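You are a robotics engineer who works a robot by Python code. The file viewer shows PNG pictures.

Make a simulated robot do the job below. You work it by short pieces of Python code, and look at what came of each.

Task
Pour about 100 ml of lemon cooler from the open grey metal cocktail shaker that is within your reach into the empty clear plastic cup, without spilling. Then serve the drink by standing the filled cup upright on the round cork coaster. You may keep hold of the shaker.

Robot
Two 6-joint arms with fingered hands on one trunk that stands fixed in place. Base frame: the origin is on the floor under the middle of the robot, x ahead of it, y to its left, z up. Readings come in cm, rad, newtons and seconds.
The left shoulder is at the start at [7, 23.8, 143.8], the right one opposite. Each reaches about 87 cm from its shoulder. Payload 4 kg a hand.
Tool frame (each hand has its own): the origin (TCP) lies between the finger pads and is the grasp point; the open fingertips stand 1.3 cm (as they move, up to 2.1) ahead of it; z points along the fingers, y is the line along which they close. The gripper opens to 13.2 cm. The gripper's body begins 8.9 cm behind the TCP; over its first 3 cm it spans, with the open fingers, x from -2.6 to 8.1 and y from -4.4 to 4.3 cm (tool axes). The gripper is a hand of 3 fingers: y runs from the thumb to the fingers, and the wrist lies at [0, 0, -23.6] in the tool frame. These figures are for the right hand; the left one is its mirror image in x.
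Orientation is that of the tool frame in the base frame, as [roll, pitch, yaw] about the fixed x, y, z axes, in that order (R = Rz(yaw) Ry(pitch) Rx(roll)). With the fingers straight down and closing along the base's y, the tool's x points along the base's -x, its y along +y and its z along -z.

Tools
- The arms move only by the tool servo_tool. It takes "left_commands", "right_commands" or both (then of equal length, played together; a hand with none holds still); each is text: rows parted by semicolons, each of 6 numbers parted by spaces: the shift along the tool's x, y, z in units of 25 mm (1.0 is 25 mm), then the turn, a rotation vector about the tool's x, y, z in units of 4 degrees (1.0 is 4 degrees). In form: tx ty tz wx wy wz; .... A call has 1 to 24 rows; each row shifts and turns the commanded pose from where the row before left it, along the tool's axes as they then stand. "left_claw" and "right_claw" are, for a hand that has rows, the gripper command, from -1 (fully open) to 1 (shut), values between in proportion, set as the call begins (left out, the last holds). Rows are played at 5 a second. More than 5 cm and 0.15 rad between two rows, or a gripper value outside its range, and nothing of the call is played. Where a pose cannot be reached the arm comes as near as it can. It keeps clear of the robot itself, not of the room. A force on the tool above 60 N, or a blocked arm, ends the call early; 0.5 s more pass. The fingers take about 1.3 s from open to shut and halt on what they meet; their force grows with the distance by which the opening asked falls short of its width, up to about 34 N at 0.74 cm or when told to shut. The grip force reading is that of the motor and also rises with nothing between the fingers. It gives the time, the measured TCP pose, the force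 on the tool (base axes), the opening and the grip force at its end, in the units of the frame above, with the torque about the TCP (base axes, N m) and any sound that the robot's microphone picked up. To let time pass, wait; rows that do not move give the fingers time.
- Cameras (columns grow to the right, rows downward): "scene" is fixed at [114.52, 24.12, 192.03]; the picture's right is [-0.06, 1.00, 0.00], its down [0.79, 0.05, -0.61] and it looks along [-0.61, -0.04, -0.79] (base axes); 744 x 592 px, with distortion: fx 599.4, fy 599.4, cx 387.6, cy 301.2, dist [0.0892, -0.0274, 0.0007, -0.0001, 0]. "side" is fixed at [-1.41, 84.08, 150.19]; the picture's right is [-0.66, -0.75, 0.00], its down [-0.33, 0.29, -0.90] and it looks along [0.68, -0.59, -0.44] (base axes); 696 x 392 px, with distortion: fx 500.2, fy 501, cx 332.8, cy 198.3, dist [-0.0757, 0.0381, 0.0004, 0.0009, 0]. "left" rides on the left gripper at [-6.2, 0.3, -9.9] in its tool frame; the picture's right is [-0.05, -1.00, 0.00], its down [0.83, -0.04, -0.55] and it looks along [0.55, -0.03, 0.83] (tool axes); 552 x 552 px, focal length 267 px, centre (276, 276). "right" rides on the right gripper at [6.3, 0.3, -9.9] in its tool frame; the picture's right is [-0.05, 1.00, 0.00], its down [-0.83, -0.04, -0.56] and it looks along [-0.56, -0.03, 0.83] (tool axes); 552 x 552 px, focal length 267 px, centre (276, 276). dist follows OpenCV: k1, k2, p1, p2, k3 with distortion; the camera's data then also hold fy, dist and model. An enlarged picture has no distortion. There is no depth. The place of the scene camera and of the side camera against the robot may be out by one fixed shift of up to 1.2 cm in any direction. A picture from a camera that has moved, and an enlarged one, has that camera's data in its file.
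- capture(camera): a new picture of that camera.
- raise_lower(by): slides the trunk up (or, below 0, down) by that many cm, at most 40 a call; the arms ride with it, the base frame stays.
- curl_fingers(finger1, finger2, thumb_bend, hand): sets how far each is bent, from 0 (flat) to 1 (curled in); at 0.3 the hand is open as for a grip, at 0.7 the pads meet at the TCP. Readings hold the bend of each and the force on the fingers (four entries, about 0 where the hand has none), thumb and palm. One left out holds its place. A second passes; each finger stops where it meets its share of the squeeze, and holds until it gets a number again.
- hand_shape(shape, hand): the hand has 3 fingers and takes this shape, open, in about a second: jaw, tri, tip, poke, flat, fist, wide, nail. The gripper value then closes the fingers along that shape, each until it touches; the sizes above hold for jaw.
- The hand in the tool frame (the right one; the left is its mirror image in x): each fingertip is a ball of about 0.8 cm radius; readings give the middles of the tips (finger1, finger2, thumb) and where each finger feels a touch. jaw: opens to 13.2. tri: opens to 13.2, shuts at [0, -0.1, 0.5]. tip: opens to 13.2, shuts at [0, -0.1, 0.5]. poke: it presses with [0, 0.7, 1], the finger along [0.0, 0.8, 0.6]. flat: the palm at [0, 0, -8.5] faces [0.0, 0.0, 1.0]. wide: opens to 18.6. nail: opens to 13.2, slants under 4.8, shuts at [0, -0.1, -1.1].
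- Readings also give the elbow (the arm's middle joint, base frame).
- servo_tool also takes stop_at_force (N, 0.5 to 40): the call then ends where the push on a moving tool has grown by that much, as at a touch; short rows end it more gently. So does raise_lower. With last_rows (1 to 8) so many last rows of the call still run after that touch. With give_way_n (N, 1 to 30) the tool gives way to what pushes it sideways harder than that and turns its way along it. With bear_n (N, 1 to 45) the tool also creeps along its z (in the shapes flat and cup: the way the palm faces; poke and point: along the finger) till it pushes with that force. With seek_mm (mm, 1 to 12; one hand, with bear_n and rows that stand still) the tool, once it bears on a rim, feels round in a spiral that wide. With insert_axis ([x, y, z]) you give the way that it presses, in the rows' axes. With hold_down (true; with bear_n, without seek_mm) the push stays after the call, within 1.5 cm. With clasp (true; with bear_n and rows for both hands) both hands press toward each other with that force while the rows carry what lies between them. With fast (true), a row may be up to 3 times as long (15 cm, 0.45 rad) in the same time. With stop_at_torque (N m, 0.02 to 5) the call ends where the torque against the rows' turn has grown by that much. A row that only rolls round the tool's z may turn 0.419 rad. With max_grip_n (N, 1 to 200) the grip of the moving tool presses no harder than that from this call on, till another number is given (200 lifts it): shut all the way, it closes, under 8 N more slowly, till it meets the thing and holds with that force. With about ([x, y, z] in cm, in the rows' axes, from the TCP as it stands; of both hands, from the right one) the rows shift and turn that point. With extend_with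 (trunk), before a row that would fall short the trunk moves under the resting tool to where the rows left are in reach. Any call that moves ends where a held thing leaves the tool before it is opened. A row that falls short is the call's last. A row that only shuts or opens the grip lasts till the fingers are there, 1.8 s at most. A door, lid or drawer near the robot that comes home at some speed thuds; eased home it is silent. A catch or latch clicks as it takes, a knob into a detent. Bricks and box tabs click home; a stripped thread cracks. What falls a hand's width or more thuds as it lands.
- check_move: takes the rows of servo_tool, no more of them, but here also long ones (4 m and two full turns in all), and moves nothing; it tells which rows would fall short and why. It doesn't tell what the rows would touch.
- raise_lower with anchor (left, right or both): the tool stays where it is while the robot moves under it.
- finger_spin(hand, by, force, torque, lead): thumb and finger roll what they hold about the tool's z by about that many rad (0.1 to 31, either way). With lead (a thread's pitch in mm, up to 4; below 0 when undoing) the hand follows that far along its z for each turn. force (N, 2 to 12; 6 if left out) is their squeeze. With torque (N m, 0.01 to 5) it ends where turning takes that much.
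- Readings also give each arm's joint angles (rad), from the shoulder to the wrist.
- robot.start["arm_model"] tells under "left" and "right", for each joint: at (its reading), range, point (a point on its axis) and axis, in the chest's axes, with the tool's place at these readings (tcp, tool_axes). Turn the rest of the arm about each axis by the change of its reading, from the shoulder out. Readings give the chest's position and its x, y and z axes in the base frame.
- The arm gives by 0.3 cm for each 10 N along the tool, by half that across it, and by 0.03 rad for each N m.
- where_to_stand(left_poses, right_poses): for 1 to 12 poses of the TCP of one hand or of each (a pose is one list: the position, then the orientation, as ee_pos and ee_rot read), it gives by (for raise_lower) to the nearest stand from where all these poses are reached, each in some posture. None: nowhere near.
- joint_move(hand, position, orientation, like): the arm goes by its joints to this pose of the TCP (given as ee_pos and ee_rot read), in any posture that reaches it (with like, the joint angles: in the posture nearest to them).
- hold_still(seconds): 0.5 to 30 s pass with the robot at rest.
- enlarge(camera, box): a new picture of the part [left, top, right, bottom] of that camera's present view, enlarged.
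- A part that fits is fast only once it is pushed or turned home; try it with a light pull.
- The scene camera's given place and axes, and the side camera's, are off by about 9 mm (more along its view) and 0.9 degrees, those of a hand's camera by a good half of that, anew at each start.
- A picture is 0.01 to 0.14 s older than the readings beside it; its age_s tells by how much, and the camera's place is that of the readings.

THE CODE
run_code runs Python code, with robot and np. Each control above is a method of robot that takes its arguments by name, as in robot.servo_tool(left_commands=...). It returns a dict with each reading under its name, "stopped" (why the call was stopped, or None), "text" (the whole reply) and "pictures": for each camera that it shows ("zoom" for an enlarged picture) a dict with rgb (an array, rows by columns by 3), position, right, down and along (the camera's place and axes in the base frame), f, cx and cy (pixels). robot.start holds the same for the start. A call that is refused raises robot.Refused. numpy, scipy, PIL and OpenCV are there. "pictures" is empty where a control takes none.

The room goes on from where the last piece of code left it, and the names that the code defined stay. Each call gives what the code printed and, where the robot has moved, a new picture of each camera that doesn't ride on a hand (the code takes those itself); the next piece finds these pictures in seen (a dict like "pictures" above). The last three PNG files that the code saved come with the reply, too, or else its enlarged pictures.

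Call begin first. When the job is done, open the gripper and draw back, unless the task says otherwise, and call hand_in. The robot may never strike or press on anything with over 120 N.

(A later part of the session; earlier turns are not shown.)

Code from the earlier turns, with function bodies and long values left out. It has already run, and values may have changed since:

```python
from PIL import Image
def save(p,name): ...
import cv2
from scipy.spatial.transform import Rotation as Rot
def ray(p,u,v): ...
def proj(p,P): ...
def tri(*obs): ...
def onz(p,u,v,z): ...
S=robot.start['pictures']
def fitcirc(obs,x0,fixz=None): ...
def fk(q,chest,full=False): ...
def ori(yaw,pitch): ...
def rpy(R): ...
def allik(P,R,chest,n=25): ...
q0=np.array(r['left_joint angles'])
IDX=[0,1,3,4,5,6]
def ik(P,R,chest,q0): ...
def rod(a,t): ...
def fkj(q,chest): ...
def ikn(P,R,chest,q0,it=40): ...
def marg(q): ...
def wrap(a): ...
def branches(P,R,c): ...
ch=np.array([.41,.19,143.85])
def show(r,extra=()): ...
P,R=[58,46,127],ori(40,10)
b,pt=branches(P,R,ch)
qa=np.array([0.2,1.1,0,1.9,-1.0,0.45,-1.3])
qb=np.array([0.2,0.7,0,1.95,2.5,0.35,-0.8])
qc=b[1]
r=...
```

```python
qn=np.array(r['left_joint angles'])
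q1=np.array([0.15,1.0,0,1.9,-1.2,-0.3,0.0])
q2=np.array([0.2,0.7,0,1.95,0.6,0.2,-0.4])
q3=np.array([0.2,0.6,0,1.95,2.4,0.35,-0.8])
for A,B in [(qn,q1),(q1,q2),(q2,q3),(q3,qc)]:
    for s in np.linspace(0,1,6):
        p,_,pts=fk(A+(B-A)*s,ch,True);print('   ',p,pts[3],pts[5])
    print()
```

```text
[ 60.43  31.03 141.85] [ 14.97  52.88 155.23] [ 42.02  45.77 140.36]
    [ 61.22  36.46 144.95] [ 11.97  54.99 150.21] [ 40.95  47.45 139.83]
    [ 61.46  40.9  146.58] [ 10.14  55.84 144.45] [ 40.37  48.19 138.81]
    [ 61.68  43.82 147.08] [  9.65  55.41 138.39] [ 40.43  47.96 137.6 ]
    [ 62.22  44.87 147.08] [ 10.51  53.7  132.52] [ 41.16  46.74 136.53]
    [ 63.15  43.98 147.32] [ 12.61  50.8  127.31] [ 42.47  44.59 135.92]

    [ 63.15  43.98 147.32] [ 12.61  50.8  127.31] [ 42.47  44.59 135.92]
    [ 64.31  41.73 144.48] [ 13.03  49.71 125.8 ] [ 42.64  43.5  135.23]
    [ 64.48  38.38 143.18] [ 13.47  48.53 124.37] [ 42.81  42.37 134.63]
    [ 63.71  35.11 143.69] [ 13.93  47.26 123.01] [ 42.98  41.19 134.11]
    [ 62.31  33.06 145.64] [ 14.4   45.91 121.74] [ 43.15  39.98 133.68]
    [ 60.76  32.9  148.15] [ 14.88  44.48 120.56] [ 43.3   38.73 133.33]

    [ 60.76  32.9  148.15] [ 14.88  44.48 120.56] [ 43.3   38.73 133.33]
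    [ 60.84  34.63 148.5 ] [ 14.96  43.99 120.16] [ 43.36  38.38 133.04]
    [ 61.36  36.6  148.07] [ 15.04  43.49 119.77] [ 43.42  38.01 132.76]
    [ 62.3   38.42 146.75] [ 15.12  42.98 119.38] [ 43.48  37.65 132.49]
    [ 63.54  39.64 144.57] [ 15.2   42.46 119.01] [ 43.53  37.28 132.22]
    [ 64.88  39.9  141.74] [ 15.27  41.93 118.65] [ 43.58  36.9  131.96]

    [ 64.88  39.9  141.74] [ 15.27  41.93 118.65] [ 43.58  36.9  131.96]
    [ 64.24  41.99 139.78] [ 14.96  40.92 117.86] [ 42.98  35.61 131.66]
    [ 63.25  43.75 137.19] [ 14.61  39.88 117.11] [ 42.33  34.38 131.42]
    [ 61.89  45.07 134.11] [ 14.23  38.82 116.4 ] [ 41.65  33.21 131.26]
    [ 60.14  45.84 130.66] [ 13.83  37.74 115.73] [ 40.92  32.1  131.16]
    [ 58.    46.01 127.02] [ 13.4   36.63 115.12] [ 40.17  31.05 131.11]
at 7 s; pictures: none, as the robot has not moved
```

```python
try:
    for q in [q1,q2,q3,qc]:
        p,Rr=fk(q,ch)
        r=robot.joint_move(hand='left',position=p.tolist(),orientation=rpy(Rr).tolist(),like=q.tolist());show(r)
        if np.abs(np.array(r['left_joint angles'])-q).max()>.6: print('other posture');break
    r=robot.capture(camera='left'); l1=r['pictures']['left'];save(l1,'a.png')
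except robot.Refused as e: print(e)
```

```text
stopped None;  time 8.8;  left_ee_pos [63.08, 43.95, 147.35];  left_ee_rot [-0.788, -0.813, -2.222];  left_force [-0.1, 1.1, 0.0];  left_opening 13.19;  left_grasp_force 0.0;  left_joint angles [-0.571, 2.114, 0.0, 1.92, -0.932, -1.272, 0.688];  left_elbow [18.52, 51.13, 156.23];  chest position [0.46, -0.02, 143.79];
other posture
at 9 s; pictures: scene, side, a.png
```

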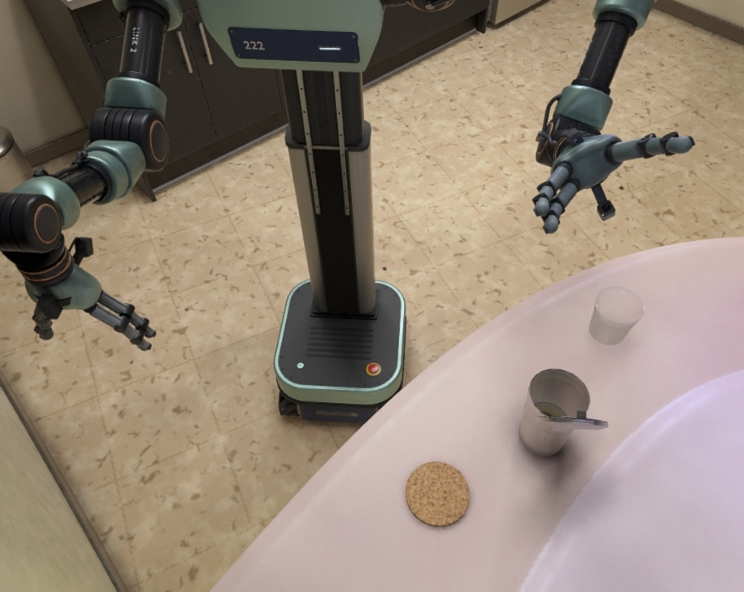

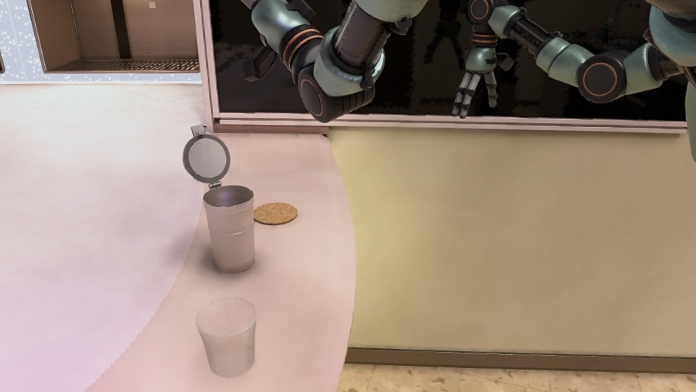

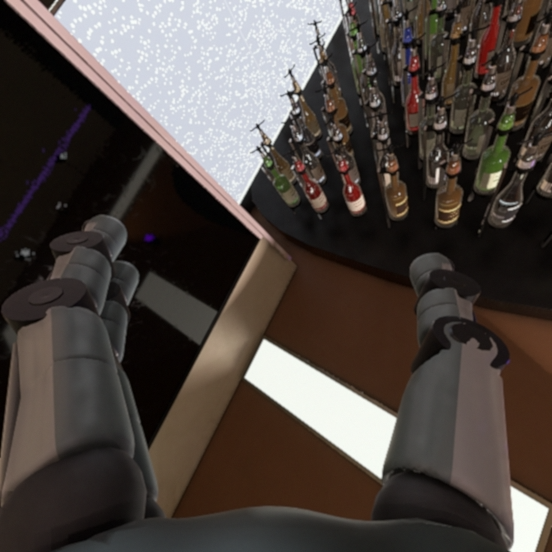

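```python
r=robot.hold_still(seconds=0.5);print(r['text'])
import inspect
try: print(inspect.signature(robot.joint_move),robot.joint_move.__doc__)
except Exception as e: print(e)
qn=np.array(r['left_joint angles'])
q1=np.array([0.3,0.45,0,1.95,-1.0,-0.6,0.6])
for A,B in [(qn,q1)]:
    for s in np.linspace(0,1,6):
        p,_,pts=fk(A+(B-A)*s,ch,True);print('   ',p,pts[3],pts[5])
```

```text
time: 9.3
left_ee_pos: [63.08, 43.97, 147.35]
left_ee_rot: [-0.79, -0.811, -2.22]
left_force: [0.3, 0.9, -0.1]
left_mean force: [-0.21, 0.16, 0.02]
left_wrist_torque: [0.02, 0.0, -0.03]
left_opening: 13.19
left_grasp_force: 0.1
left_shape: jaw
left_bend: [0.3, 0.3, 0.3]
left_finger forces: [0.1, 0.0, 0.0, 0.0, 0.0, 0.0]
left_fingertips: [[-1.24, 7.44, 0.56], [1.18, 7.44, 0.47], [-0.07, -7.5, 0.38]]
left_joint angles: [-0.571, 2.114, 0.0, 1.92, -0.93, -1.272, 0.686]
left_elbow: [18.52, 51.13, 156.23]
right_ee_pos: [65.66, -23.59, 115.96]
right_ee_rot: [-3.14, 0.0, 3.141]
right_force: [-0.9, -0.4, -1.1]
right_mean force: [-0.09, -0.02, -0.1]
right_wrist_torque: [0.05, 0.01, 0.02]
right_opening: 13.2
right_grasp_force: 0.1
right_shape: jaw
right_bend: [0.3, 0.3, 0.3]
right_finger forces: [0.0, 0.0, 0.0, 0.0, 0.0, 0.1]
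right_fingertips: [[1.19, 7.42, 0.48], [-1.16, 7.37, 0.56], [0.0, -7.46, 0.46]]
right_joint angles: [0.995, 0.0, 0.0, 1.025, -0.002, -2.018, -1.571]
right_elbow: [35.68, -23.47, 129.22]
trunk travel left (down, up): [-88.4, 5.6]
chest position: [0.46, -0.0, 143.79]
chest axes: [[1.0, 0.0, -0.0031], [0.0, 1.0, -0.001], [0.0031, 0.001, 1.0]]
(**given) None
    [ 62.69  43.89 147.88] [ 18.46  51.23 156.32] [ 42.08  44.43 136.33]
    [ 59.78  51.71 147.71] [ 12.36  55.14 149.01] [ 39.97  47.18 135.66]
    [ 58.05  55.52 145.39] [  9.09  55.62 139.5 ] [ 39.14  47.35 133.81]
    [ 58.42  55.1  142.89] [  9.36  52.61 129.76] [ 40.02  44.95 132.1 ]
    [ 60.64  50.87 142.34] [ 12.9   46.44 121.82] [ 42.32  40.28 131.83]
    [ 63.37  43.77 145.31] [ 18.47  37.78 117.3 ] [ 45.12  33.89 134.  ]
at 9 s; pictures: scene, side
```

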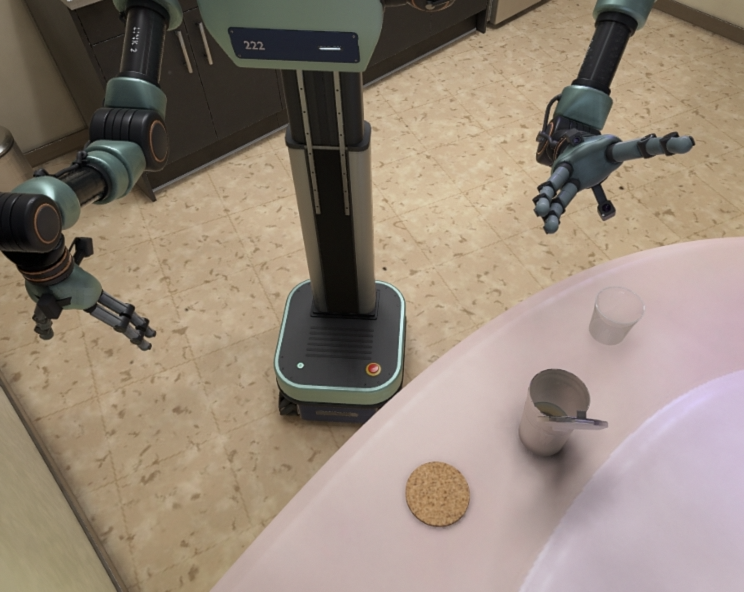

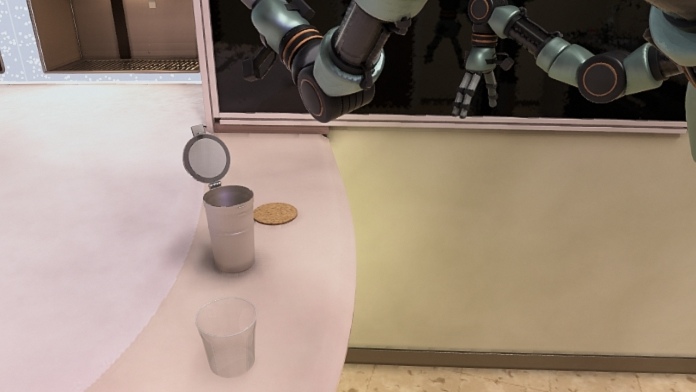

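```python
def jm(q,like=True):
    p,Rr=fk(q,ch)
    try:
        r=robot.joint_move(hand='left',position=p.tolist(),orientation=rpy(Rr).tolist(),**({'like':[float(a) for a in q]} if like else {}));show(r);return r
    except robot.Refused as e: print('refused',e)
r=jm(q1)
if r: print(r['text'][:300])
```

```text
refused it found no way there; nothing moved
at 9 s; pictures: scene, side
```

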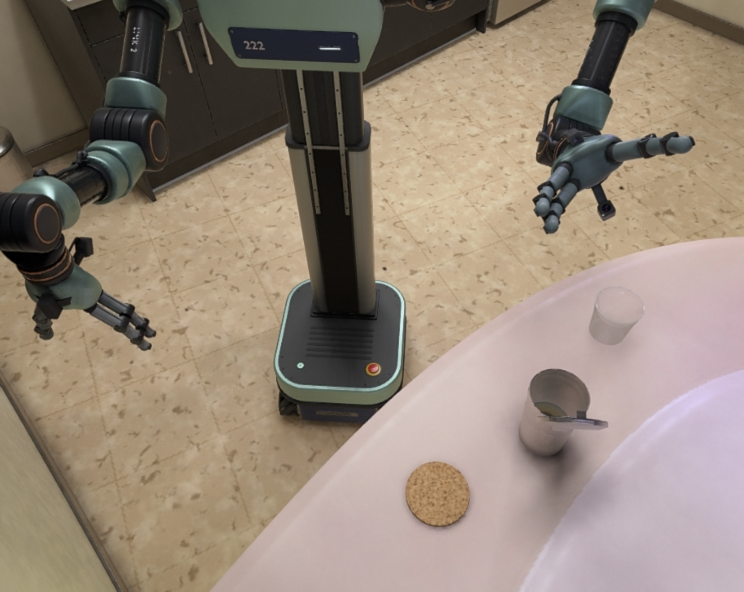

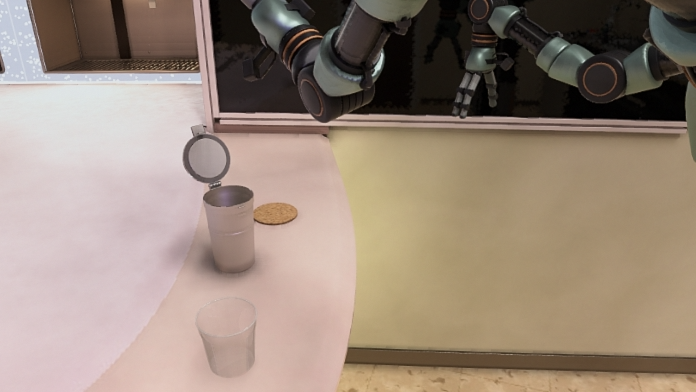

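```python
steps=[np.array([-0.3,1.8,0,1.85,-0.9,-0.7,0.5]),np.array([-0.1,1.35,0,1.85,-0.5,-0.6,0.3])]
A=qn
for B in steps:
    for s in np.linspace(0,1,4):
        p,_,pts=fk(A+(B-A)*s,ch,True);print('   ',p,pts[3],pts[5])
    A=B
for q in steps:
    r=jm(q)
    if r is None: break
```

```text
[ 62.69  43.89 147.88] [ 18.46  51.23 156.32] [ 42.08  44.43 136.33]
    [ 63.39  46.83 147.55] [ 15.94  52.81 154.68] [ 41.9   46.26 137.74]
    [ 63.86  49.15 146.83] [ 13.76  54.08 152.56] [ 41.65  47.92 138.85]
    [ 64.19  50.67 145.8 ] [ 12.02  55.01 150.06] [ 41.41  49.36 139.66]
    [ 64.19  50.67 145.8 ] [ 12.02  55.01 150.06] [ 41.41  49.36 139.66]
    [ 63.33  54.16 143.66] [ 10.51  55.75 145.76] [ 40.73  49.97 138.18]
    [ 62.81  56.15 140.82] [  9.6   55.78 141.25] [ 40.4   49.99 136.56]
    [ 62.79  56.56 137.72] [  9.32  55.09 136.7 ] [ 40.44  49.42 134.92]
refused it found no way there; nothing moved
at 9 s; pictures: scene, side
```

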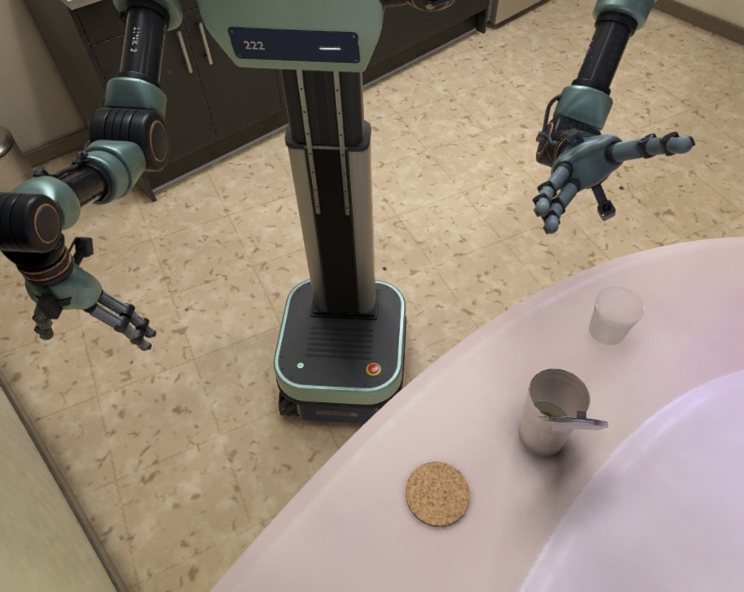

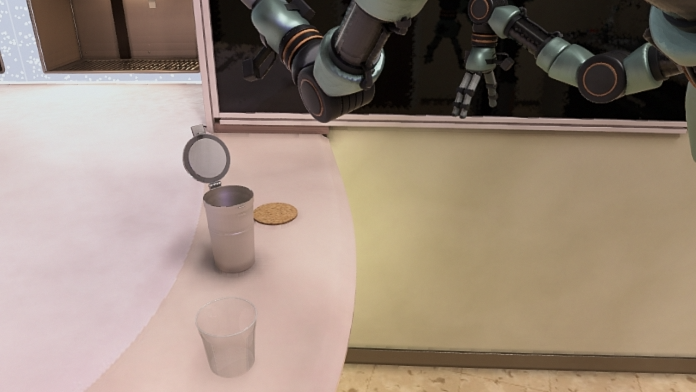

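```python
def state():
    global cur
    cur=robot.hold_still(seconds=0.5);return cur
def pose(r): return np.array(r['left_ee_pos']),Rot.from_euler('xyz',r['left_ee_rot']).as_matrix()
def rows_from(P0,R0,wps):
    out=[]
    for P,R in wps:
        t=R0.T@(np.array(P)-P0)/2.5;w=np.degrees(Rot.from_matrix(R0.T@R).as_rotvec())/4
        out.append(' '.join(f'{a:.4f}' for a in np.r_[t,w]));P0,R0=np.array(P),R
    return ';'.join(out)
P0,R0=pose(state())
for q in [steps[0],q1,qc]:
    p,Rr=fk(q,ch)
    print(q,robot.check_move(left_commands=rows_from(P0,R0,[(p,Rr)]))['text'])
    print(robot.where_to_stand(left_poses=[p.tolist()+rpy(Rr).tolist()])['text'])
```

```text
[-0.3   1.8   0.    1.85 -0.9  -0.7   0.5 ] every row is in reach
left fingertips at the last pose, as now bent (base frame): [[66.3, 45.1, 141.2], [65.9, 43.8, 143.1], [63.3, 57.0, 149.7]]
by: 0.0
[ 0.3   0.45  0.    1.95 -1.   -0.6   0.6 ] left hand would fall short: row 1 (row 1: joint 2 at its end (1 is at the shoulder); short by 0.6 cm and 0.367 rad; another posture of the arm reaches the last pose; with extend_with the robot looks for a place from which the rows are in reach)
left fingertips at the last pose, as now bent (base frame): [[63.8, 38.4, 150.5], [62.3, 39.9, 151.6], [64.5, 48.9, 139.9]]
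by: 0.0
[ 0.11  0.41  0.    2.12  2.6   1.2  -0.77] left hand would fall short: row 1 (row 1: the arm can't take that pose from this posture; short by 17.5 cm and 2.269 rad; another posture of the arm reaches the last pose; with extend_with the robot looks for a place from which the rows are in reach)
left fingertips at the last pose, as now bent (base frame): [[53.8, 52.2, 128.1], [53.5, 51.9, 125.7], [63.2, 40.5, 126.9]]
by: 0.0
at 10 s; pictures: scene, side
```

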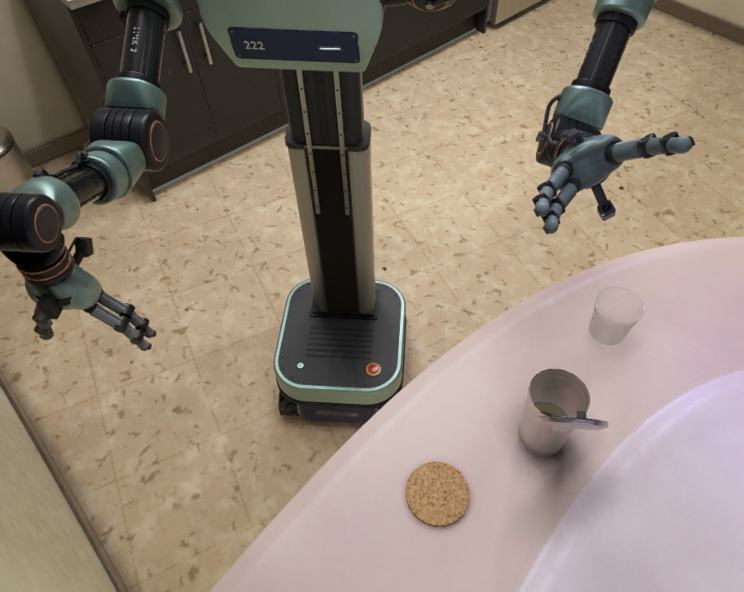

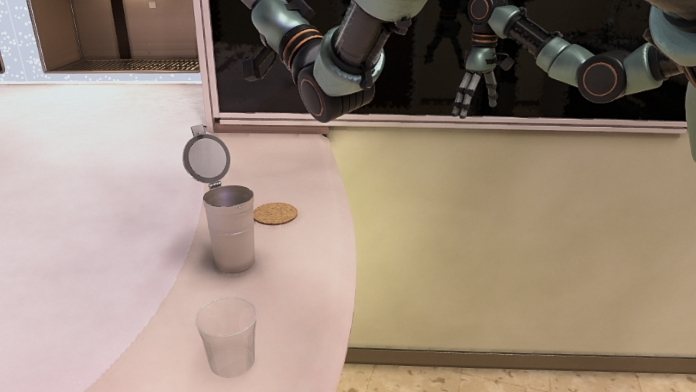

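```python
def jpath(qs,maxd=3.5,maxa=.1):
    wps=[]
    for A,B in zip(qs[:-1],qs[1:]):
        for n in range(1,60):
            ps=[fk(A+(B-A)*s,ch) for s in np.linspace(0,1,n+1)]
            if all(np.linalg.norm(a[0]-b[0])<maxd and Rot.from_matrix(a[1].T@b[1]).magnitude()<maxa for a,b in zip(ps[:-1],ps[1:])):break
        wps+=ps[1:]
    return wps
qA=np.array([0.25,1.85,0,1.75,-0.9,-0.8,0.6]);qB=np.array([0.1,1.25,0,1.75,-0.6,-0.8,0.6]);qC=np.array([0.2,0.45,0,1.85,0.2,-0.8,0.6])
for q in [qn,qA,qB,qC]:
    p,_,pts=fk(q,ch,True);print('   ',p,pts[3],pts[5])
w=jpath([qn,qA,qB,qC],8,.2);print(len(w))
print(robot.check_move(left_commands=rows_from(P0,R0,w))['text'])
```

```text
[ 62.69  43.89 147.88] [ 18.46  51.23 156.32] [ 42.08  44.43 136.33]
    [ 52.26  55.51 179.31] [  7.71  54.61 153.27] [ 38.47  52.03 160.44]
    [ 60.36  64.99 145.85] [ 11.03  54.23 134.23] [ 42.35  51.69 138.29]
    [ 67.56  37.18 120.26] [ 15.76  37.78 116.29] [ 45.21  35.23 127.68]
18
left hand would fall short: row 8 (row 8: the arm can't take that pose from this posture; short by 5.9 cm and 0.14 rad; another posture of the arm reaches the last pose; with extend_with the robot looks for a place from which the rows are in reach)
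left fingertips at the last pose, as now bent (base frame): [[70.3, 38.6, 127.1], [69.9, 40.9, 126.4], [66.0, 34.7, 113.3]]
at 10 s; pictures: scene, side
```

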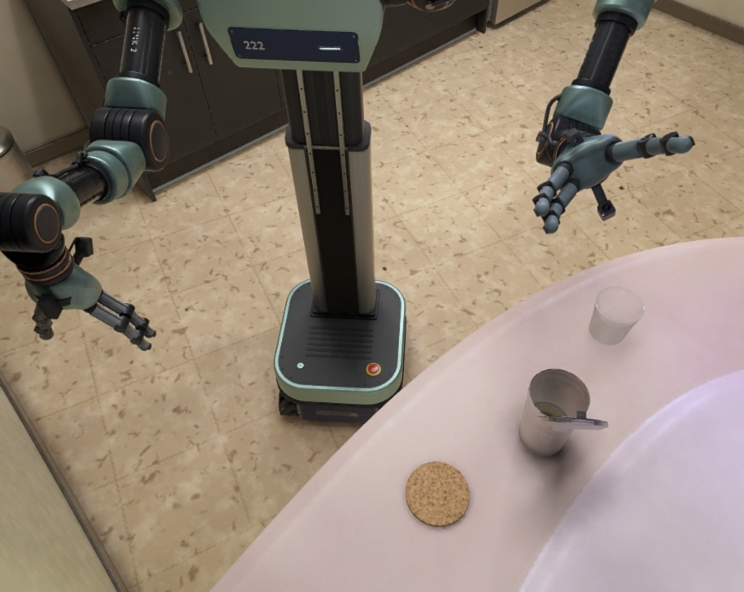

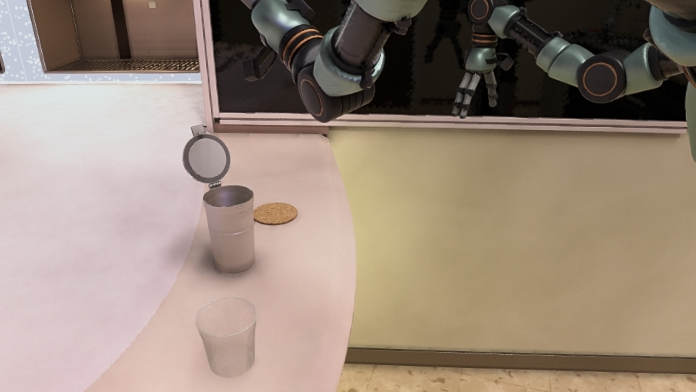

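```python
qA=np.array([0.05,1.8,0,1.7,-0.5,-0.8,0.6]);qB=np.array([0.05,1.3,0,1.7,-0.5,-0.8,0.6]);qC=np.array([0.3,0.9,0,1.9,-0.3,-0.7,0.6]);qD=np.array([0.4,0.5,0,2.0,-0.1,-0.6,0.6])
for q in [qn,qA,qB,qC,qD]:
    p,_,pts=fk(q,ch,True);print('   ',p,pts[3],pts[5])
w=jpath([qn,qA],15,.4)+jpath([qA,qB],2,.1)+jpath([qB,qC,qD],8,.2);print(len(w))
print(robot.check_move(left_commands=rows_from(P0,R0,w))['text'])
```

```text
[ 62.69  43.89 147.88] [ 18.46  51.23 156.32] [ 42.08  44.43 136.33]
    [ 58.91  64.4  164.55] [  9.63  55.01 151.4 ] [ 41.26  53.95 152.81]
    [ 60.05  67.99 142.93] [ 10.46  54.7  135.57] [ 42.07  53.64 137.52]
    [ 65.1   52.15 144.55] [ 15.81  48.93 125.84] [ 43.87  43.15 139.39]
    [ 67.26  37.25 145.87] [ 20.79  39.2  119.25] [ 44.75  34.19 139.37]
23
every row is in reach
left fingertips at the last pose, as now bent (base frame): [[65.8, 36.2, 153.1], [65.5, 38.6, 153.0], [69.8, 37.1, 138.7]]
at 10 s; pictures: scene, side
```

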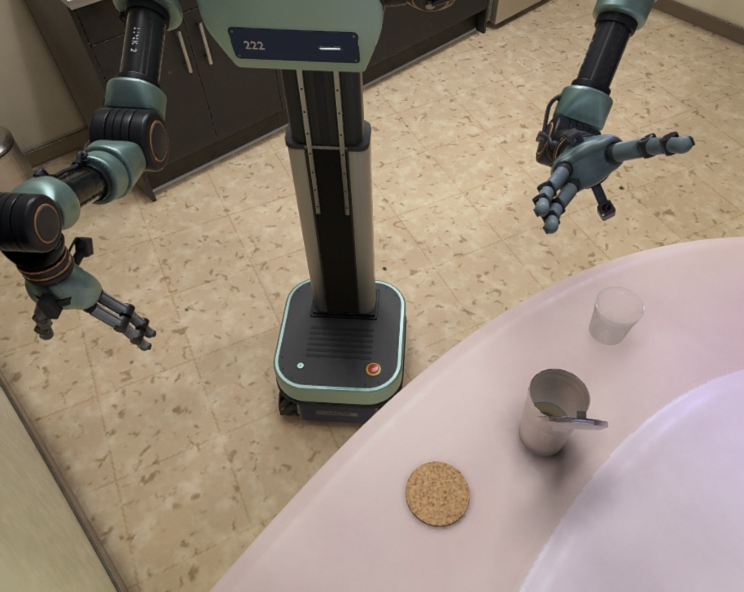

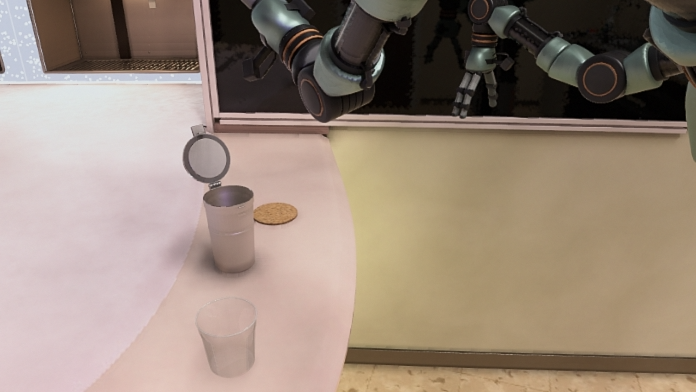

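```python
def play(wps,**kw):
    global cur
    for i in range(0,len(wps),24):
        P0,R0=pose(cur)
        cur=robot.servo_tool(left_commands=rows_from(P0,R0,wps[i:i+24]),**kw)
        if cur['stopped']: print('STOPPED',cur['stopped']);break
    return cur
r=play(jpath([qn,qA],3,.08));show(r)
r=play(jpath([qA,qB],2,.1)+jpath([qB,qC],3,.08));show(r)
```

```text
stopped None;  time 12.9;  left_ee_pos [58.99, 64.54, 164.58];  left_ee_rot [0.1, -1.05, -2.727];  left_force [-0.2, -0.9, -0.1];  left_opening 13.19;  left_grasp_force 0.0;  left_joint angles [0.094, 1.768, 0.0, 1.705, -0.492, -0.775, 0.555];  left_elbow [9.41, 54.96, 150.27];  chest position [0.43, 0.23, 143.89];
  stopped None;  time 14.9;  left_ee_pos [59.32, 66.31, 159.39];  left_ee_rot [0.332, -1.085, -2.923];  left_force [-0.3, 0.1, 0.2];  left_opening 13.19;  left_grasp_force 0.1;  left_joint angles [0.169, 1.541, 0.0, 1.714, -0.499, -0.752, 0.426];  left_elbow [10.18, 55.89, 143.56];  chest position [0.39, 0.22, 144.03];
at 15 s; pictures: scene, side
```

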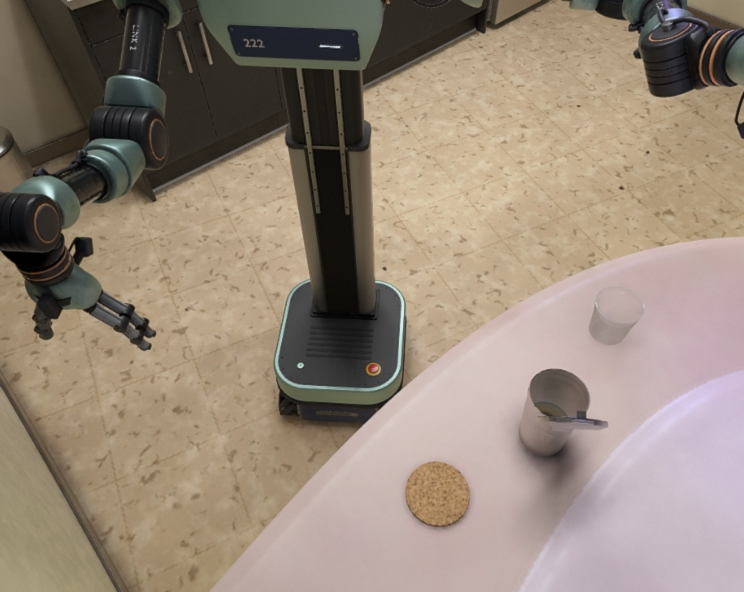

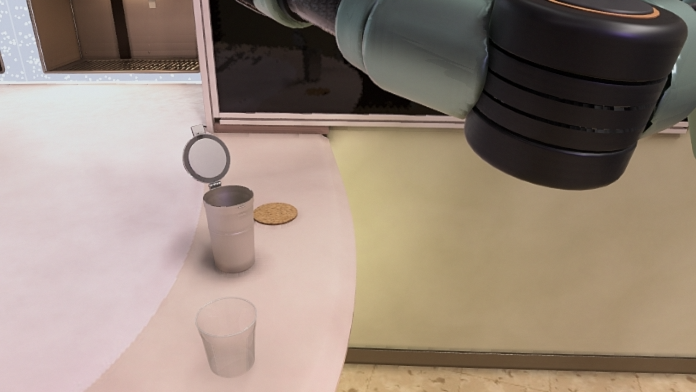

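```python
print(cur['text'])
```

```text
time: 14.9
left_ee_pos: [59.32, 66.31, 159.39]
left_ee_rot: [0.332, -1.085, -2.923]
left_force: [-0.3, 0.1, 0.2]
left_wrist_torque: [0.02, -0.03, -0.02]
left_opening: 13.19
left_grasp_force: 0.1
left_shape: jaw
left_bend: [0.3, 0.3, 0.3]
left_finger forces: [0.0, 0.0, 0.0, 0.0, 0.0, 0.0]
left_fingertips: [[-1.24, 7.44, 0.56], [1.18, 7.44, 0.47], [-0.07, -7.5, 0.38]]
left_joint angles: [0.169, 1.541, 0.0, 1.714, -0.499, -0.752, 0.426]
left_elbow: [10.18, 55.89, 143.56]
left hand out of reach, approached as far as the arm can: row 4 (row 4: the arm can't take that pose from this posture; short by 1.8 cm and 0.035 rad)
right_ee_pos: [65.66, -23.59, 115.94]
right_ee_rot: [-3.14, 0.0, 3.141]
right_force: [0.9, -0.3, -0.5]
right_wrist_torque: [-0.02, 0.01, 0.01]
right_opening: 13.2
right_grasp_force: 0.0
right_shape: jaw
right_bend: [0.3, 0.3, 0.3]
right_finger forces: [0.1, 0.0, 0.0, 0.1, 0.0, 0.0]
right_fingertips: [[1.19, 7.42, 0.48], [-1.16, 7.37, 0.56], [0.0, -7.46, 0.46]]
right_joint angles: [0.991, 0.0, 0.0, 1.019, -0.002, -2.009, -1.571]
right_elbow: [35.32, -23.6, 129.23]
left joints allow a turn about the tool's z of: [3.491, -2.618]
trunk travel left (down, up): [-88.4, 5.6]
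chest position: [0.39, 0.22, 144.03]
chest axes: [[1.0, 0.0, -0.0028], [0.0, 1.0, -0.0012], [0.0028, 0.0012, 1.0]]
at 15 s; pictures: none, as the robot has not moved
```

```python
qn=np.array(cur['left_joint angles'])
qB2=np.array([0.15,1.15,0,1.72,-0.5,-0.75,0.45])
w=jpath([qn,qB2,qC],4,.1);print(len(w))
P0,R0=pose(cur)
print(robot.check_move(left_commands=rows_from(P0,R0,w))['text'])
r=play(w);show(r);print([l for l in r['text'].split('\n') if 'reach' in l])
```

```text
12
left hand would fall short: row 1 (row 1: the arm can't take that pose from this posture; short by 3.2 cm and 0.087 rad; another posture of the arm reaches the last pose; with extend_with the robot looks for a place from which the rows are in reach)
left fingertips at the last pose, as now bent (base frame): [[66.0, 47.6, 150.5], [64.9, 49.5, 151.5], [65.5, 55.8, 138.0]]
  stopped None;  time 15.6;  left_ee_pos [59.28, 66.19, 159.18];  left_ee_rot [0.335, -1.086, -2.926];  left_force [0.1, -0.9, 0.0];  left_opening 13.19;  left_grasp_force 0.1;  left_joint angles [0.178, 1.529, 0.0, 1.716, -0.499, -0.749, 0.41];  left_elbow [10.16, 55.69, 143.55];  chest position [0.39, 0.23, 144.0];
["left hand out of reach, approached as far as the arm can: row 1 (row 1: the arm can't take that pose from this posture; short by 3.2 cm and 0.087 rad)"]
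at 16 s; pictures: scene, side
```

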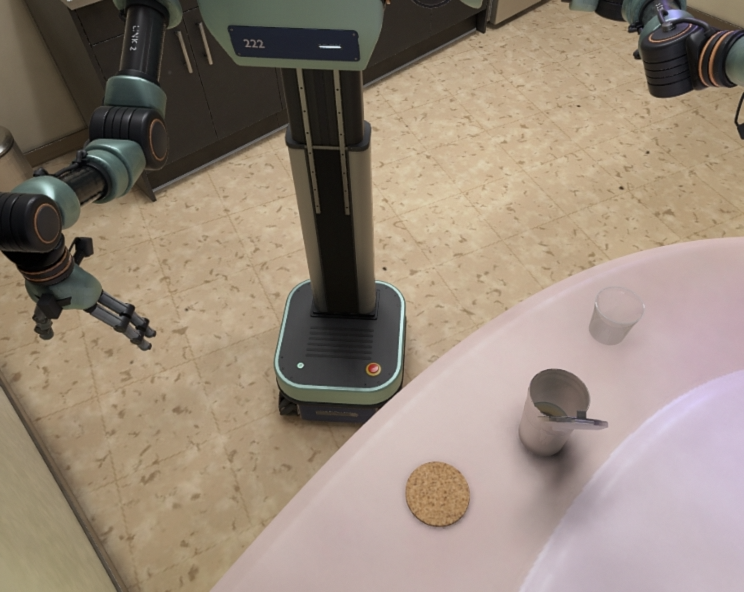

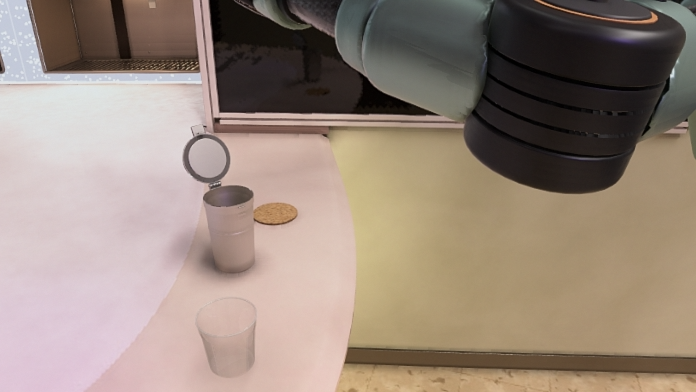

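```python
P0,R0=pose(cur)
w=[(P0+np.array([0,-d,-e]),R0) for d,e in [(.1,.1),(.25,.3),(.5,.6),(.9,1),(1.5,1.6),(2.3,2.5),(3.3,3.5),(4.5,5),(6,7),(8,9)]]
print(robot.check_move(left_commands=rows_from(P0,R0,w))['text'])
r=play(w);show(r);print([l for l in r['text'].split('\n') if 'reach' in l])
```

```text
every row is in reach
left fingertips at the last pose, as now bent (base frame): [[63.8, 52.1, 150.4], [62.7, 51.8, 152.5], [55.9, 64.7, 149.1]]
  stopped None;  time 18.7;  left_ee_pos [59.2, 58.05, 150.08];  left_ee_rot [0.336, -1.087, -2.926];  left_force [-0.8, -0.4, -0.3];  left_opening 13.19;  left_grasp_force 0.2;  left_joint angles [0.115, 1.244, 0.0, 1.932, -0.675, -0.913, 0.244];  left_elbow [11.31, 54.28, 133.57];  chest position [0.48, 0.19, 143.44];
[]
at 19 s; pictures: scene, side
```

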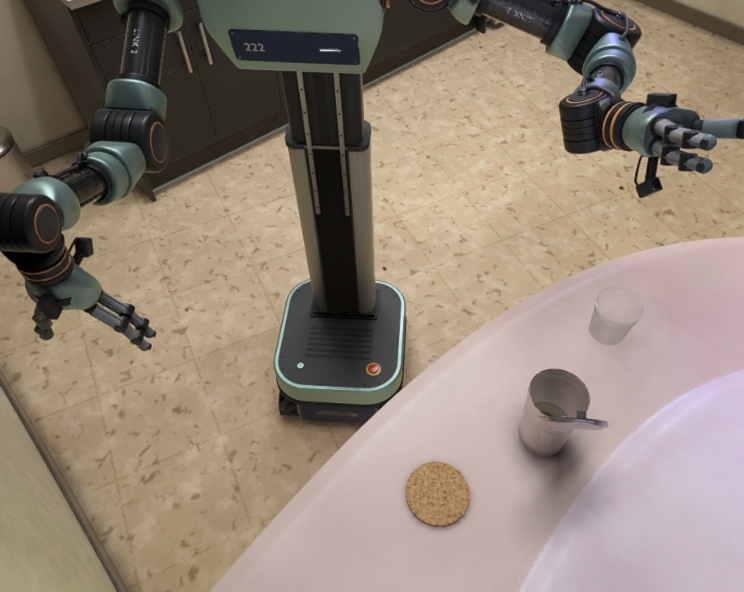

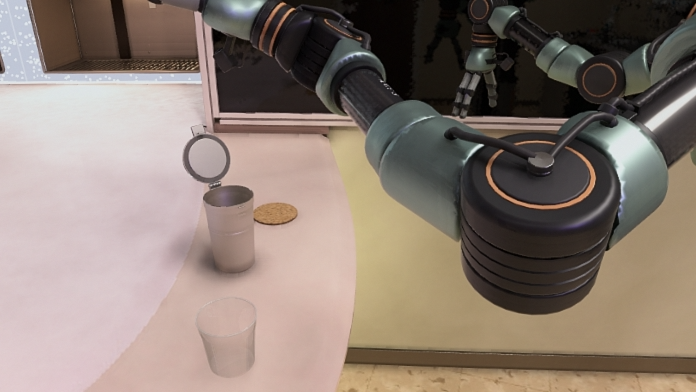

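```python
qn=np.array(cur['left_joint angles'])
qE=np.array([0.3,0.6,0,1.9,0.3,-0.6,0.0]);qF=np.array([0.3,0.6,0,1.9,1.4,0.5,-0.4])
for A,B in [(qn,qE),(qE,qF),(qF,qc)]:
    for s in np.linspace(0,1,5):
        p,_,pts=fk(A+(B-A)*s,ch,True);print('   ',p,pts[3],pts[5])
r=play(jpath([qn,qE],3,.1));show(r);print([l for l in r['text'].split('\n') if 'reach' in l])
r=jm(qF)
if r: cur=r
```

```text
[ 58.81  58.11 150.8 ] [ 11.2   54.17 134.11] [ 41.24  46.26 140.34]
    [ 61.81  56.74 143.72] [ 12.42  52.14 129.64] [ 42.03  44.97 138.37]
    [ 64.76  52.24 138.12] [ 13.98  49.37 125.66] [ 43.02  43.09 136.69]
    [ 67.28  45.5  134.96] [ 15.8   45.94 122.28] [ 44.15  40.67 135.39]
    [ 68.99  37.75 134.64] [ 17.76  41.93 119.6 ] [ 45.36  37.75 134.58]
    [ 68.99  37.75 134.64] [ 17.76  41.93 119.6 ] [ 45.36  37.75 134.58]
    [ 67.93  33.65 140.27] [ 17.76  41.93 119.6 ] [ 45.36  37.75 134.58]
    [ 65.38  33.11 146.25] [ 17.76  41.93 119.6 ] [ 45.36  37.75 134.58]
    [ 62.31  36.24 150.98] [ 17.76  41.93 119.6 ] [ 45.36  37.75 134.58]
    [ 59.53  42.13 152.98] [ 17.76  41.93 119.6 ] [ 45.36  37.76 134.58]
    [ 59.53  42.13 152.98] [ 17.76  41.93 119.6 ] [ 45.36  37.76 134.58]
    [ 58.44  45.62 149.66] [ 16.82  40.66 118.33] [ 44.24  35.89 133.47]
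    [ 58.29  48.26 143.7 ] [ 15.77  39.35 117.15] [ 42.99  34.15 132.52]
    [ 58.43  48.64 135.75] [ 14.63  38.01 116.08] [ 41.62  32.53 131.74]
    [ 58.    46.01 127.02] [ 13.4   36.63 115.12] [ 40.17  31.05 131.11]
  stopped None;  time 22.6;  left_ee_pos [68.96, 37.71, 134.67];  left_ee_rot [1.57, -0.328, 1.57];  left_force [0.7, -1.3, 1.3];  left_opening 13.19;  left_grasp_force 0.0;  left_joint angles [0.3, 0.621, 0.0, 1.925, 0.298, -0.62, 0.026];  left_elbow [17.42, 42.4, 119.44];  chest position [0.41, -0.0, 143.55];
[]
  stopped None;  time 25.6;  left_ee_pos [59.34, 42.16, 153.01];  left_ee_rot [0.565, 0.393, 1.325];  left_force [0.1, 0.0, 0.2];  left_opening 13.19;  left_grasp_force 0.0;  left_joint angles [0.3, 0.62, 0.0, 1.922, 1.442, 0.506, -0.431];  left_elbow [17.4, 42.77, 119.31];  chest position [0.39, 0.02, 143.55];
at 26 s; pictures: scene, side
```

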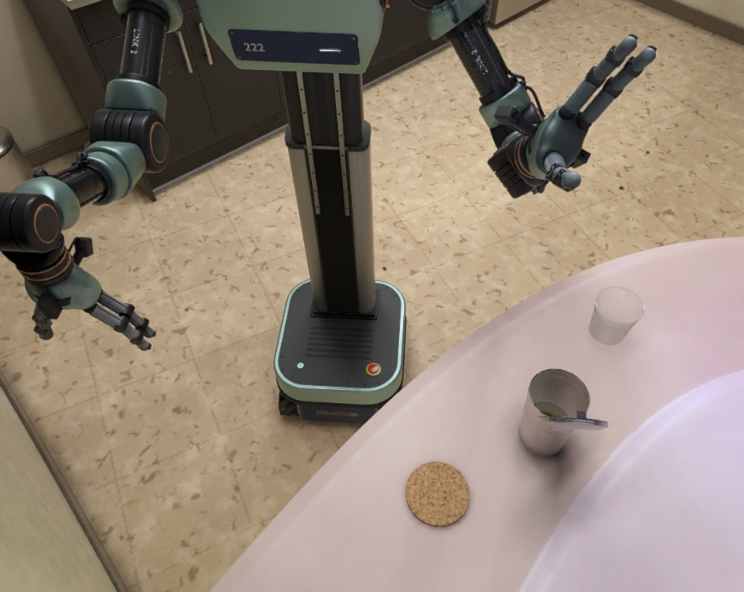

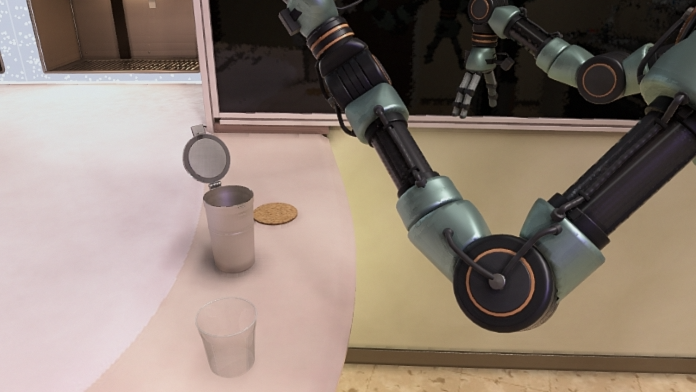

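```python
qn=np.array(cur['left_joint angles'])
r=play(jpath([qn,qc],3,.1));show(r);print([l for l in r['text'].split('\n') if 'reach' in l])
def cap(cam='left',name=None):
    p=robot.capture(camera=cam)['pictures'][cam]
    if name: save(p,name)
    return p
l1=cap('left','a.png');print({a:b for a,b in l1.items() if a!='rgb'})
```

```text
stopped None;  time 29.7;  left_ee_pos [58.27, 46.12, 127.1];  left_ee_rot [3.127, 1.391, -2.454];  left_force [0.5, -0.6, 0.0];  left_opening 13.19;  left_grasp_force 0.1;  left_joint angles [0.131, 0.417, 0.0, 2.135, 2.618, 1.225, -0.787];  left_elbow [13.56, 36.62, 114.64];  chest position [0.37, -0.02, 143.55];
[]
{'position': array([ 51.43,  40.77, 135.14]), 'right': array([ 0.65, -0.76,  0.05]), 'down': array([-0.5 , -0.48, -0.72]), 'along': array([ 0.57,  0.44, -0.69]), 'f': 266.6, 'cx': 276.0, 'cy': 276.0, 'age_s': 0.082}
at 30 s; pictures: scene, side, a.png
```

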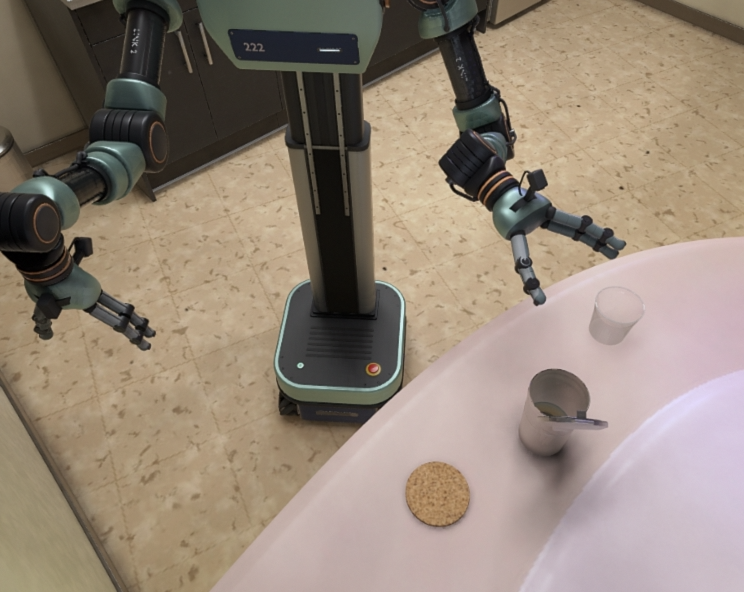

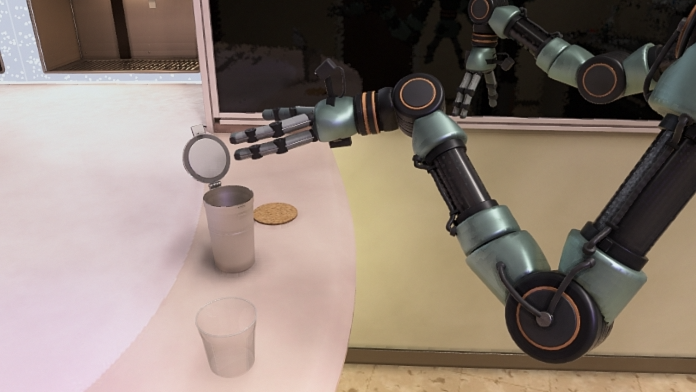

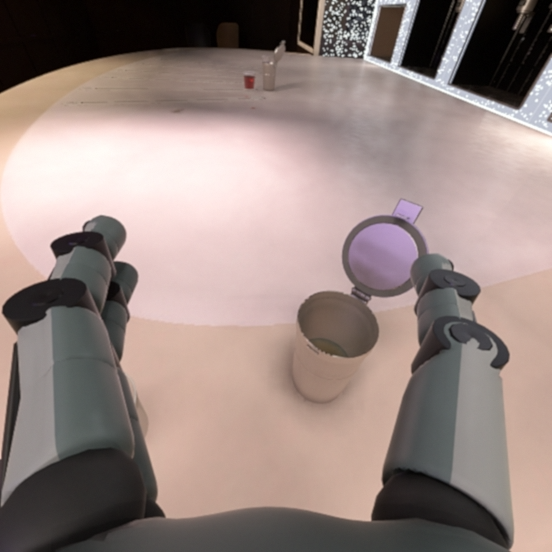

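```python
def zoom(cam,box,name=None):
    p=robot.enlarge(camera=cam,box=[int(b) for b in box])['pictures']['zoom']
    if name: save(p,name)
    return p
def circ(c,r,n=72,R=np.eye(3)):
    t=np.linspace(0,2*np.pi,n);return np.array(c)+r*(np.outer(np.cos(t),R[:,0])+np.outer(np.sin(t),R[:,1]))
def overlay(p,curves,name,pts=()):
    im=np.ascontiguousarray(np.asarray(p['rgb']).astype(np.uint8))
    for C in curves:
        for u,v in proj(p,C): cv2.circle(im,(int(round(u)),int(round(v))),1,(255,0,0),-1)
    for P in pts:
        u,v=proj(p,P)[0];cv2.drawMarker(im,(int(round(u)),int(round(v))),(0,255,0),cv2.MARKER_CROSS,12,1)
    Image.fromarray(im).save(name)
def tipsw(r):
    P,R=pose(r);return P+np.array(r['left_fingertips'])@R.T
shc=[circ([69.35,46.7,112.66],4.33),circ([69.37,46.72,99.11],3.76)]
h1=zoom('left',[270,275,400,410]);overlay(h1,shc,'a.png')
T1=tipsw(cur)
s1=zoom('scene',[510,210,650,320]);overlay(s1,[],'b.png',T1)
d1=zoom('side',[215,90,335,175]);overlay(d1,[],'c.png',T1)
print(T1,proj(s1,T1),proj(d1,T1))
```

```text
[[ 54.06  52.3  128.24]
 [ 53.66  51.97 125.87]
 [ 63.41  40.64 127.08]] [[534.96 201.97]
 [495.12 249.3 ]
 [117.5  484.52]] [[182.11 228.11]
 [205.75 305.34]
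 [331.47 119.98]]
at 30 s; pictures: a.png, b.png, c.png
```

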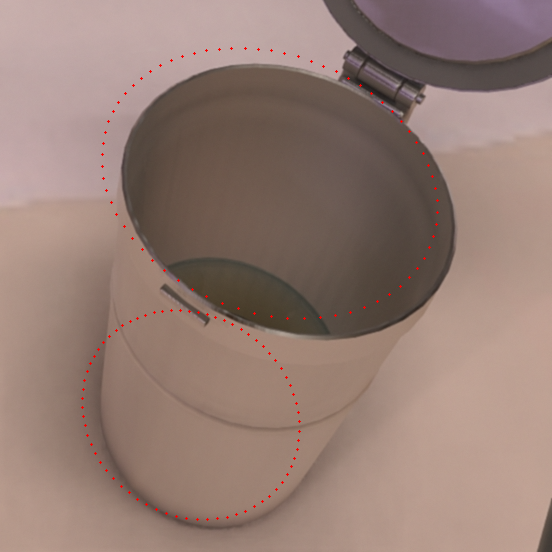

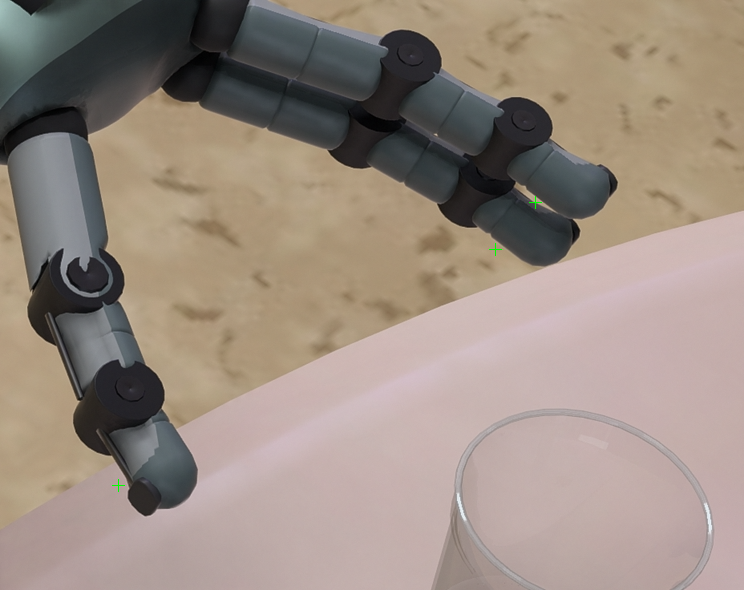

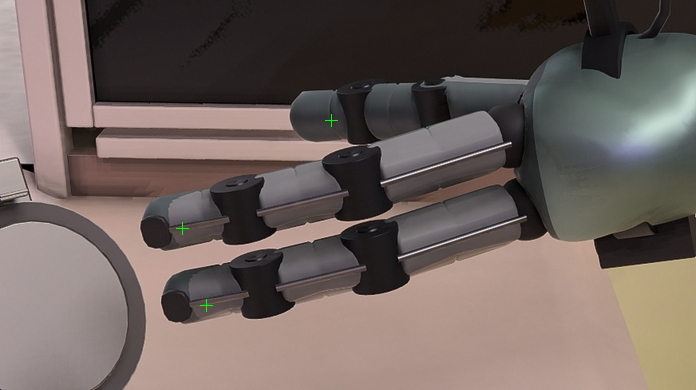

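```python
tips_s1=[(580,186),(542,234),(165,477)];tips_d1=[(170,223),(192,298),(316,116)]
for a,b_,T in zip(tips_s1,tips_d1,T1):
    P,e=tri((s1,*a),(d1,*b_));print(P-T,e)
def lin(P,R,P0=None,R0=None,maxd=2.5,maxa=.08,smooth=True,nmin=1):
    if P0 is None: P0,R0=pose(cur)
    P=np.array(P,float);rv=Rot.from_matrix(R0.T@R).as_rotvec();k=1.5 if smooth else 1
    n=int(max(nmin,np.ceil(k*np.linalg.norm(P-P0)/maxd),np.ceil(k*np.linalg.norm(rv)/maxa)))
    s=np.arange(1,n+1)/n
    if smooth: s=3*s*s-2*s**3
    return [(P0+(P-P0)*t,R0@Rot.from_rotvec(rv*t).as_matrix()) for t in s]
def simpath(wps,cz=None,every=None,q=None):
    q=np.array(cur['left_joint angles']) if q is None else q;c=np.array(cur['chest position'],float)
    if cz: c[2]=cz
    m=9;mq6=9;me=0;dq=0;ez=999
    for i,(P,R) in enumerate(wps):
        q2_,e,pt=ikn(P,R,c,q)
        if i: dq=max(dq,np.abs(q2_-q).max())
        q=q2_;m=min(m,marg(q));mq6=min(mq6,abs(q[5]));me=max(me,e);ez=min(ez,pt[2][2])
        if every and i%every==0: print('   ',i,P,q[IDX],'elbow',pt[2],'wrist',pt[4])
    print('margin %.2f min|q6| %.2f err %.2f maxdq %.2f elbowz %.1f'%(m,mq6,me,dq,ez),q[IDX]);return q
def go(P,R,**kw):
    k={a:kw.pop(a) for a in ['maxd','maxa','smooth','nmin'] if a in kw}
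    r=play(lin(P,R,**k),**kw);show(r)
    for l in r['text'].split('\n'):
        if 'reach' in l or 'sound' in l: print(l)
    return r
simpath(lin([47,52,121],ori(75,12)))
simpath(lin([49,51,120],ori(70,10)))
```

```text
[-0.39  0.89  0.43] [0.25187807071974855, 0.2518780707197332]
[-0.31  0.92  0.52] [0.2645511932453547, 0.26455119324535126]
[-0.18  0.98  0.33] [0.19345165845761264, 0.19345165845760878]
margin 0.25 min|q6| 1.22 err 0.01 maxdq 0.07 elbowz 113.2 [ 0.07  0.29  2.02  2.15  1.57 -0.51]
margin 0.26 min|q6| 1.22 err 0.00 maxdq 0.08 elbowz 112.8 [ 0.05  0.25  1.99  2.12  1.44 -0.49]
at 30 s; pictures: none, as the robot has not moved
```

```python
go([49,51,120],ori(70,10))
l2=cap('left','a.png')
OFF=np.array([-.3,.93,.43])
cuc=[circ(np.array([47.62,60.59,107.22])-OFF,4.16),circ(np.array([47.59,60.57,99.2])-OFF,3.29)]
uv=proj(l2,np.vstack(cuc));print(uv.min(0),uv.max(0))
c=(uv.min(0)+uv.max(0))/2
h2=zoom('left',[c[0]-70,c[1]-70,c[0]+70,c[1]+70]);overlay(h2,cuc,'b.png')
T2=tipsw(cur)
c=proj(S['scene'],T2).mean(0);s2=zoom('scene',[c[0]-70,c[1]-55,c[0]+70,c[1]+55]);overlay(s2,[],'c.png',T2+OFF);print(proj(s2,T2+OFF))
```

```text
stopped None;  time 32.1;  left_ee_pos [48.87, 50.83, 119.91];  left_ee_rot [-3.132, 1.397, -1.918];  left_force [0.1, -0.1, 0.6];  left_opening 13.19;  left_grasp_force 0.1;  left_joint angles [0.035, 0.248, 0.0, 2.016, 2.112, 1.442, -0.499];  left_elbow [11.31, 31.53, 112.42];  chest position [0.37, 0.11, 143.48];
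[187.18 280.54] [273.09 379.72]
[[465.7  143.21]
 [428.01 192.73]
 [332.66 510.73]]
at 32 s; pictures: scene, side, a.png, b.png, c.png
```

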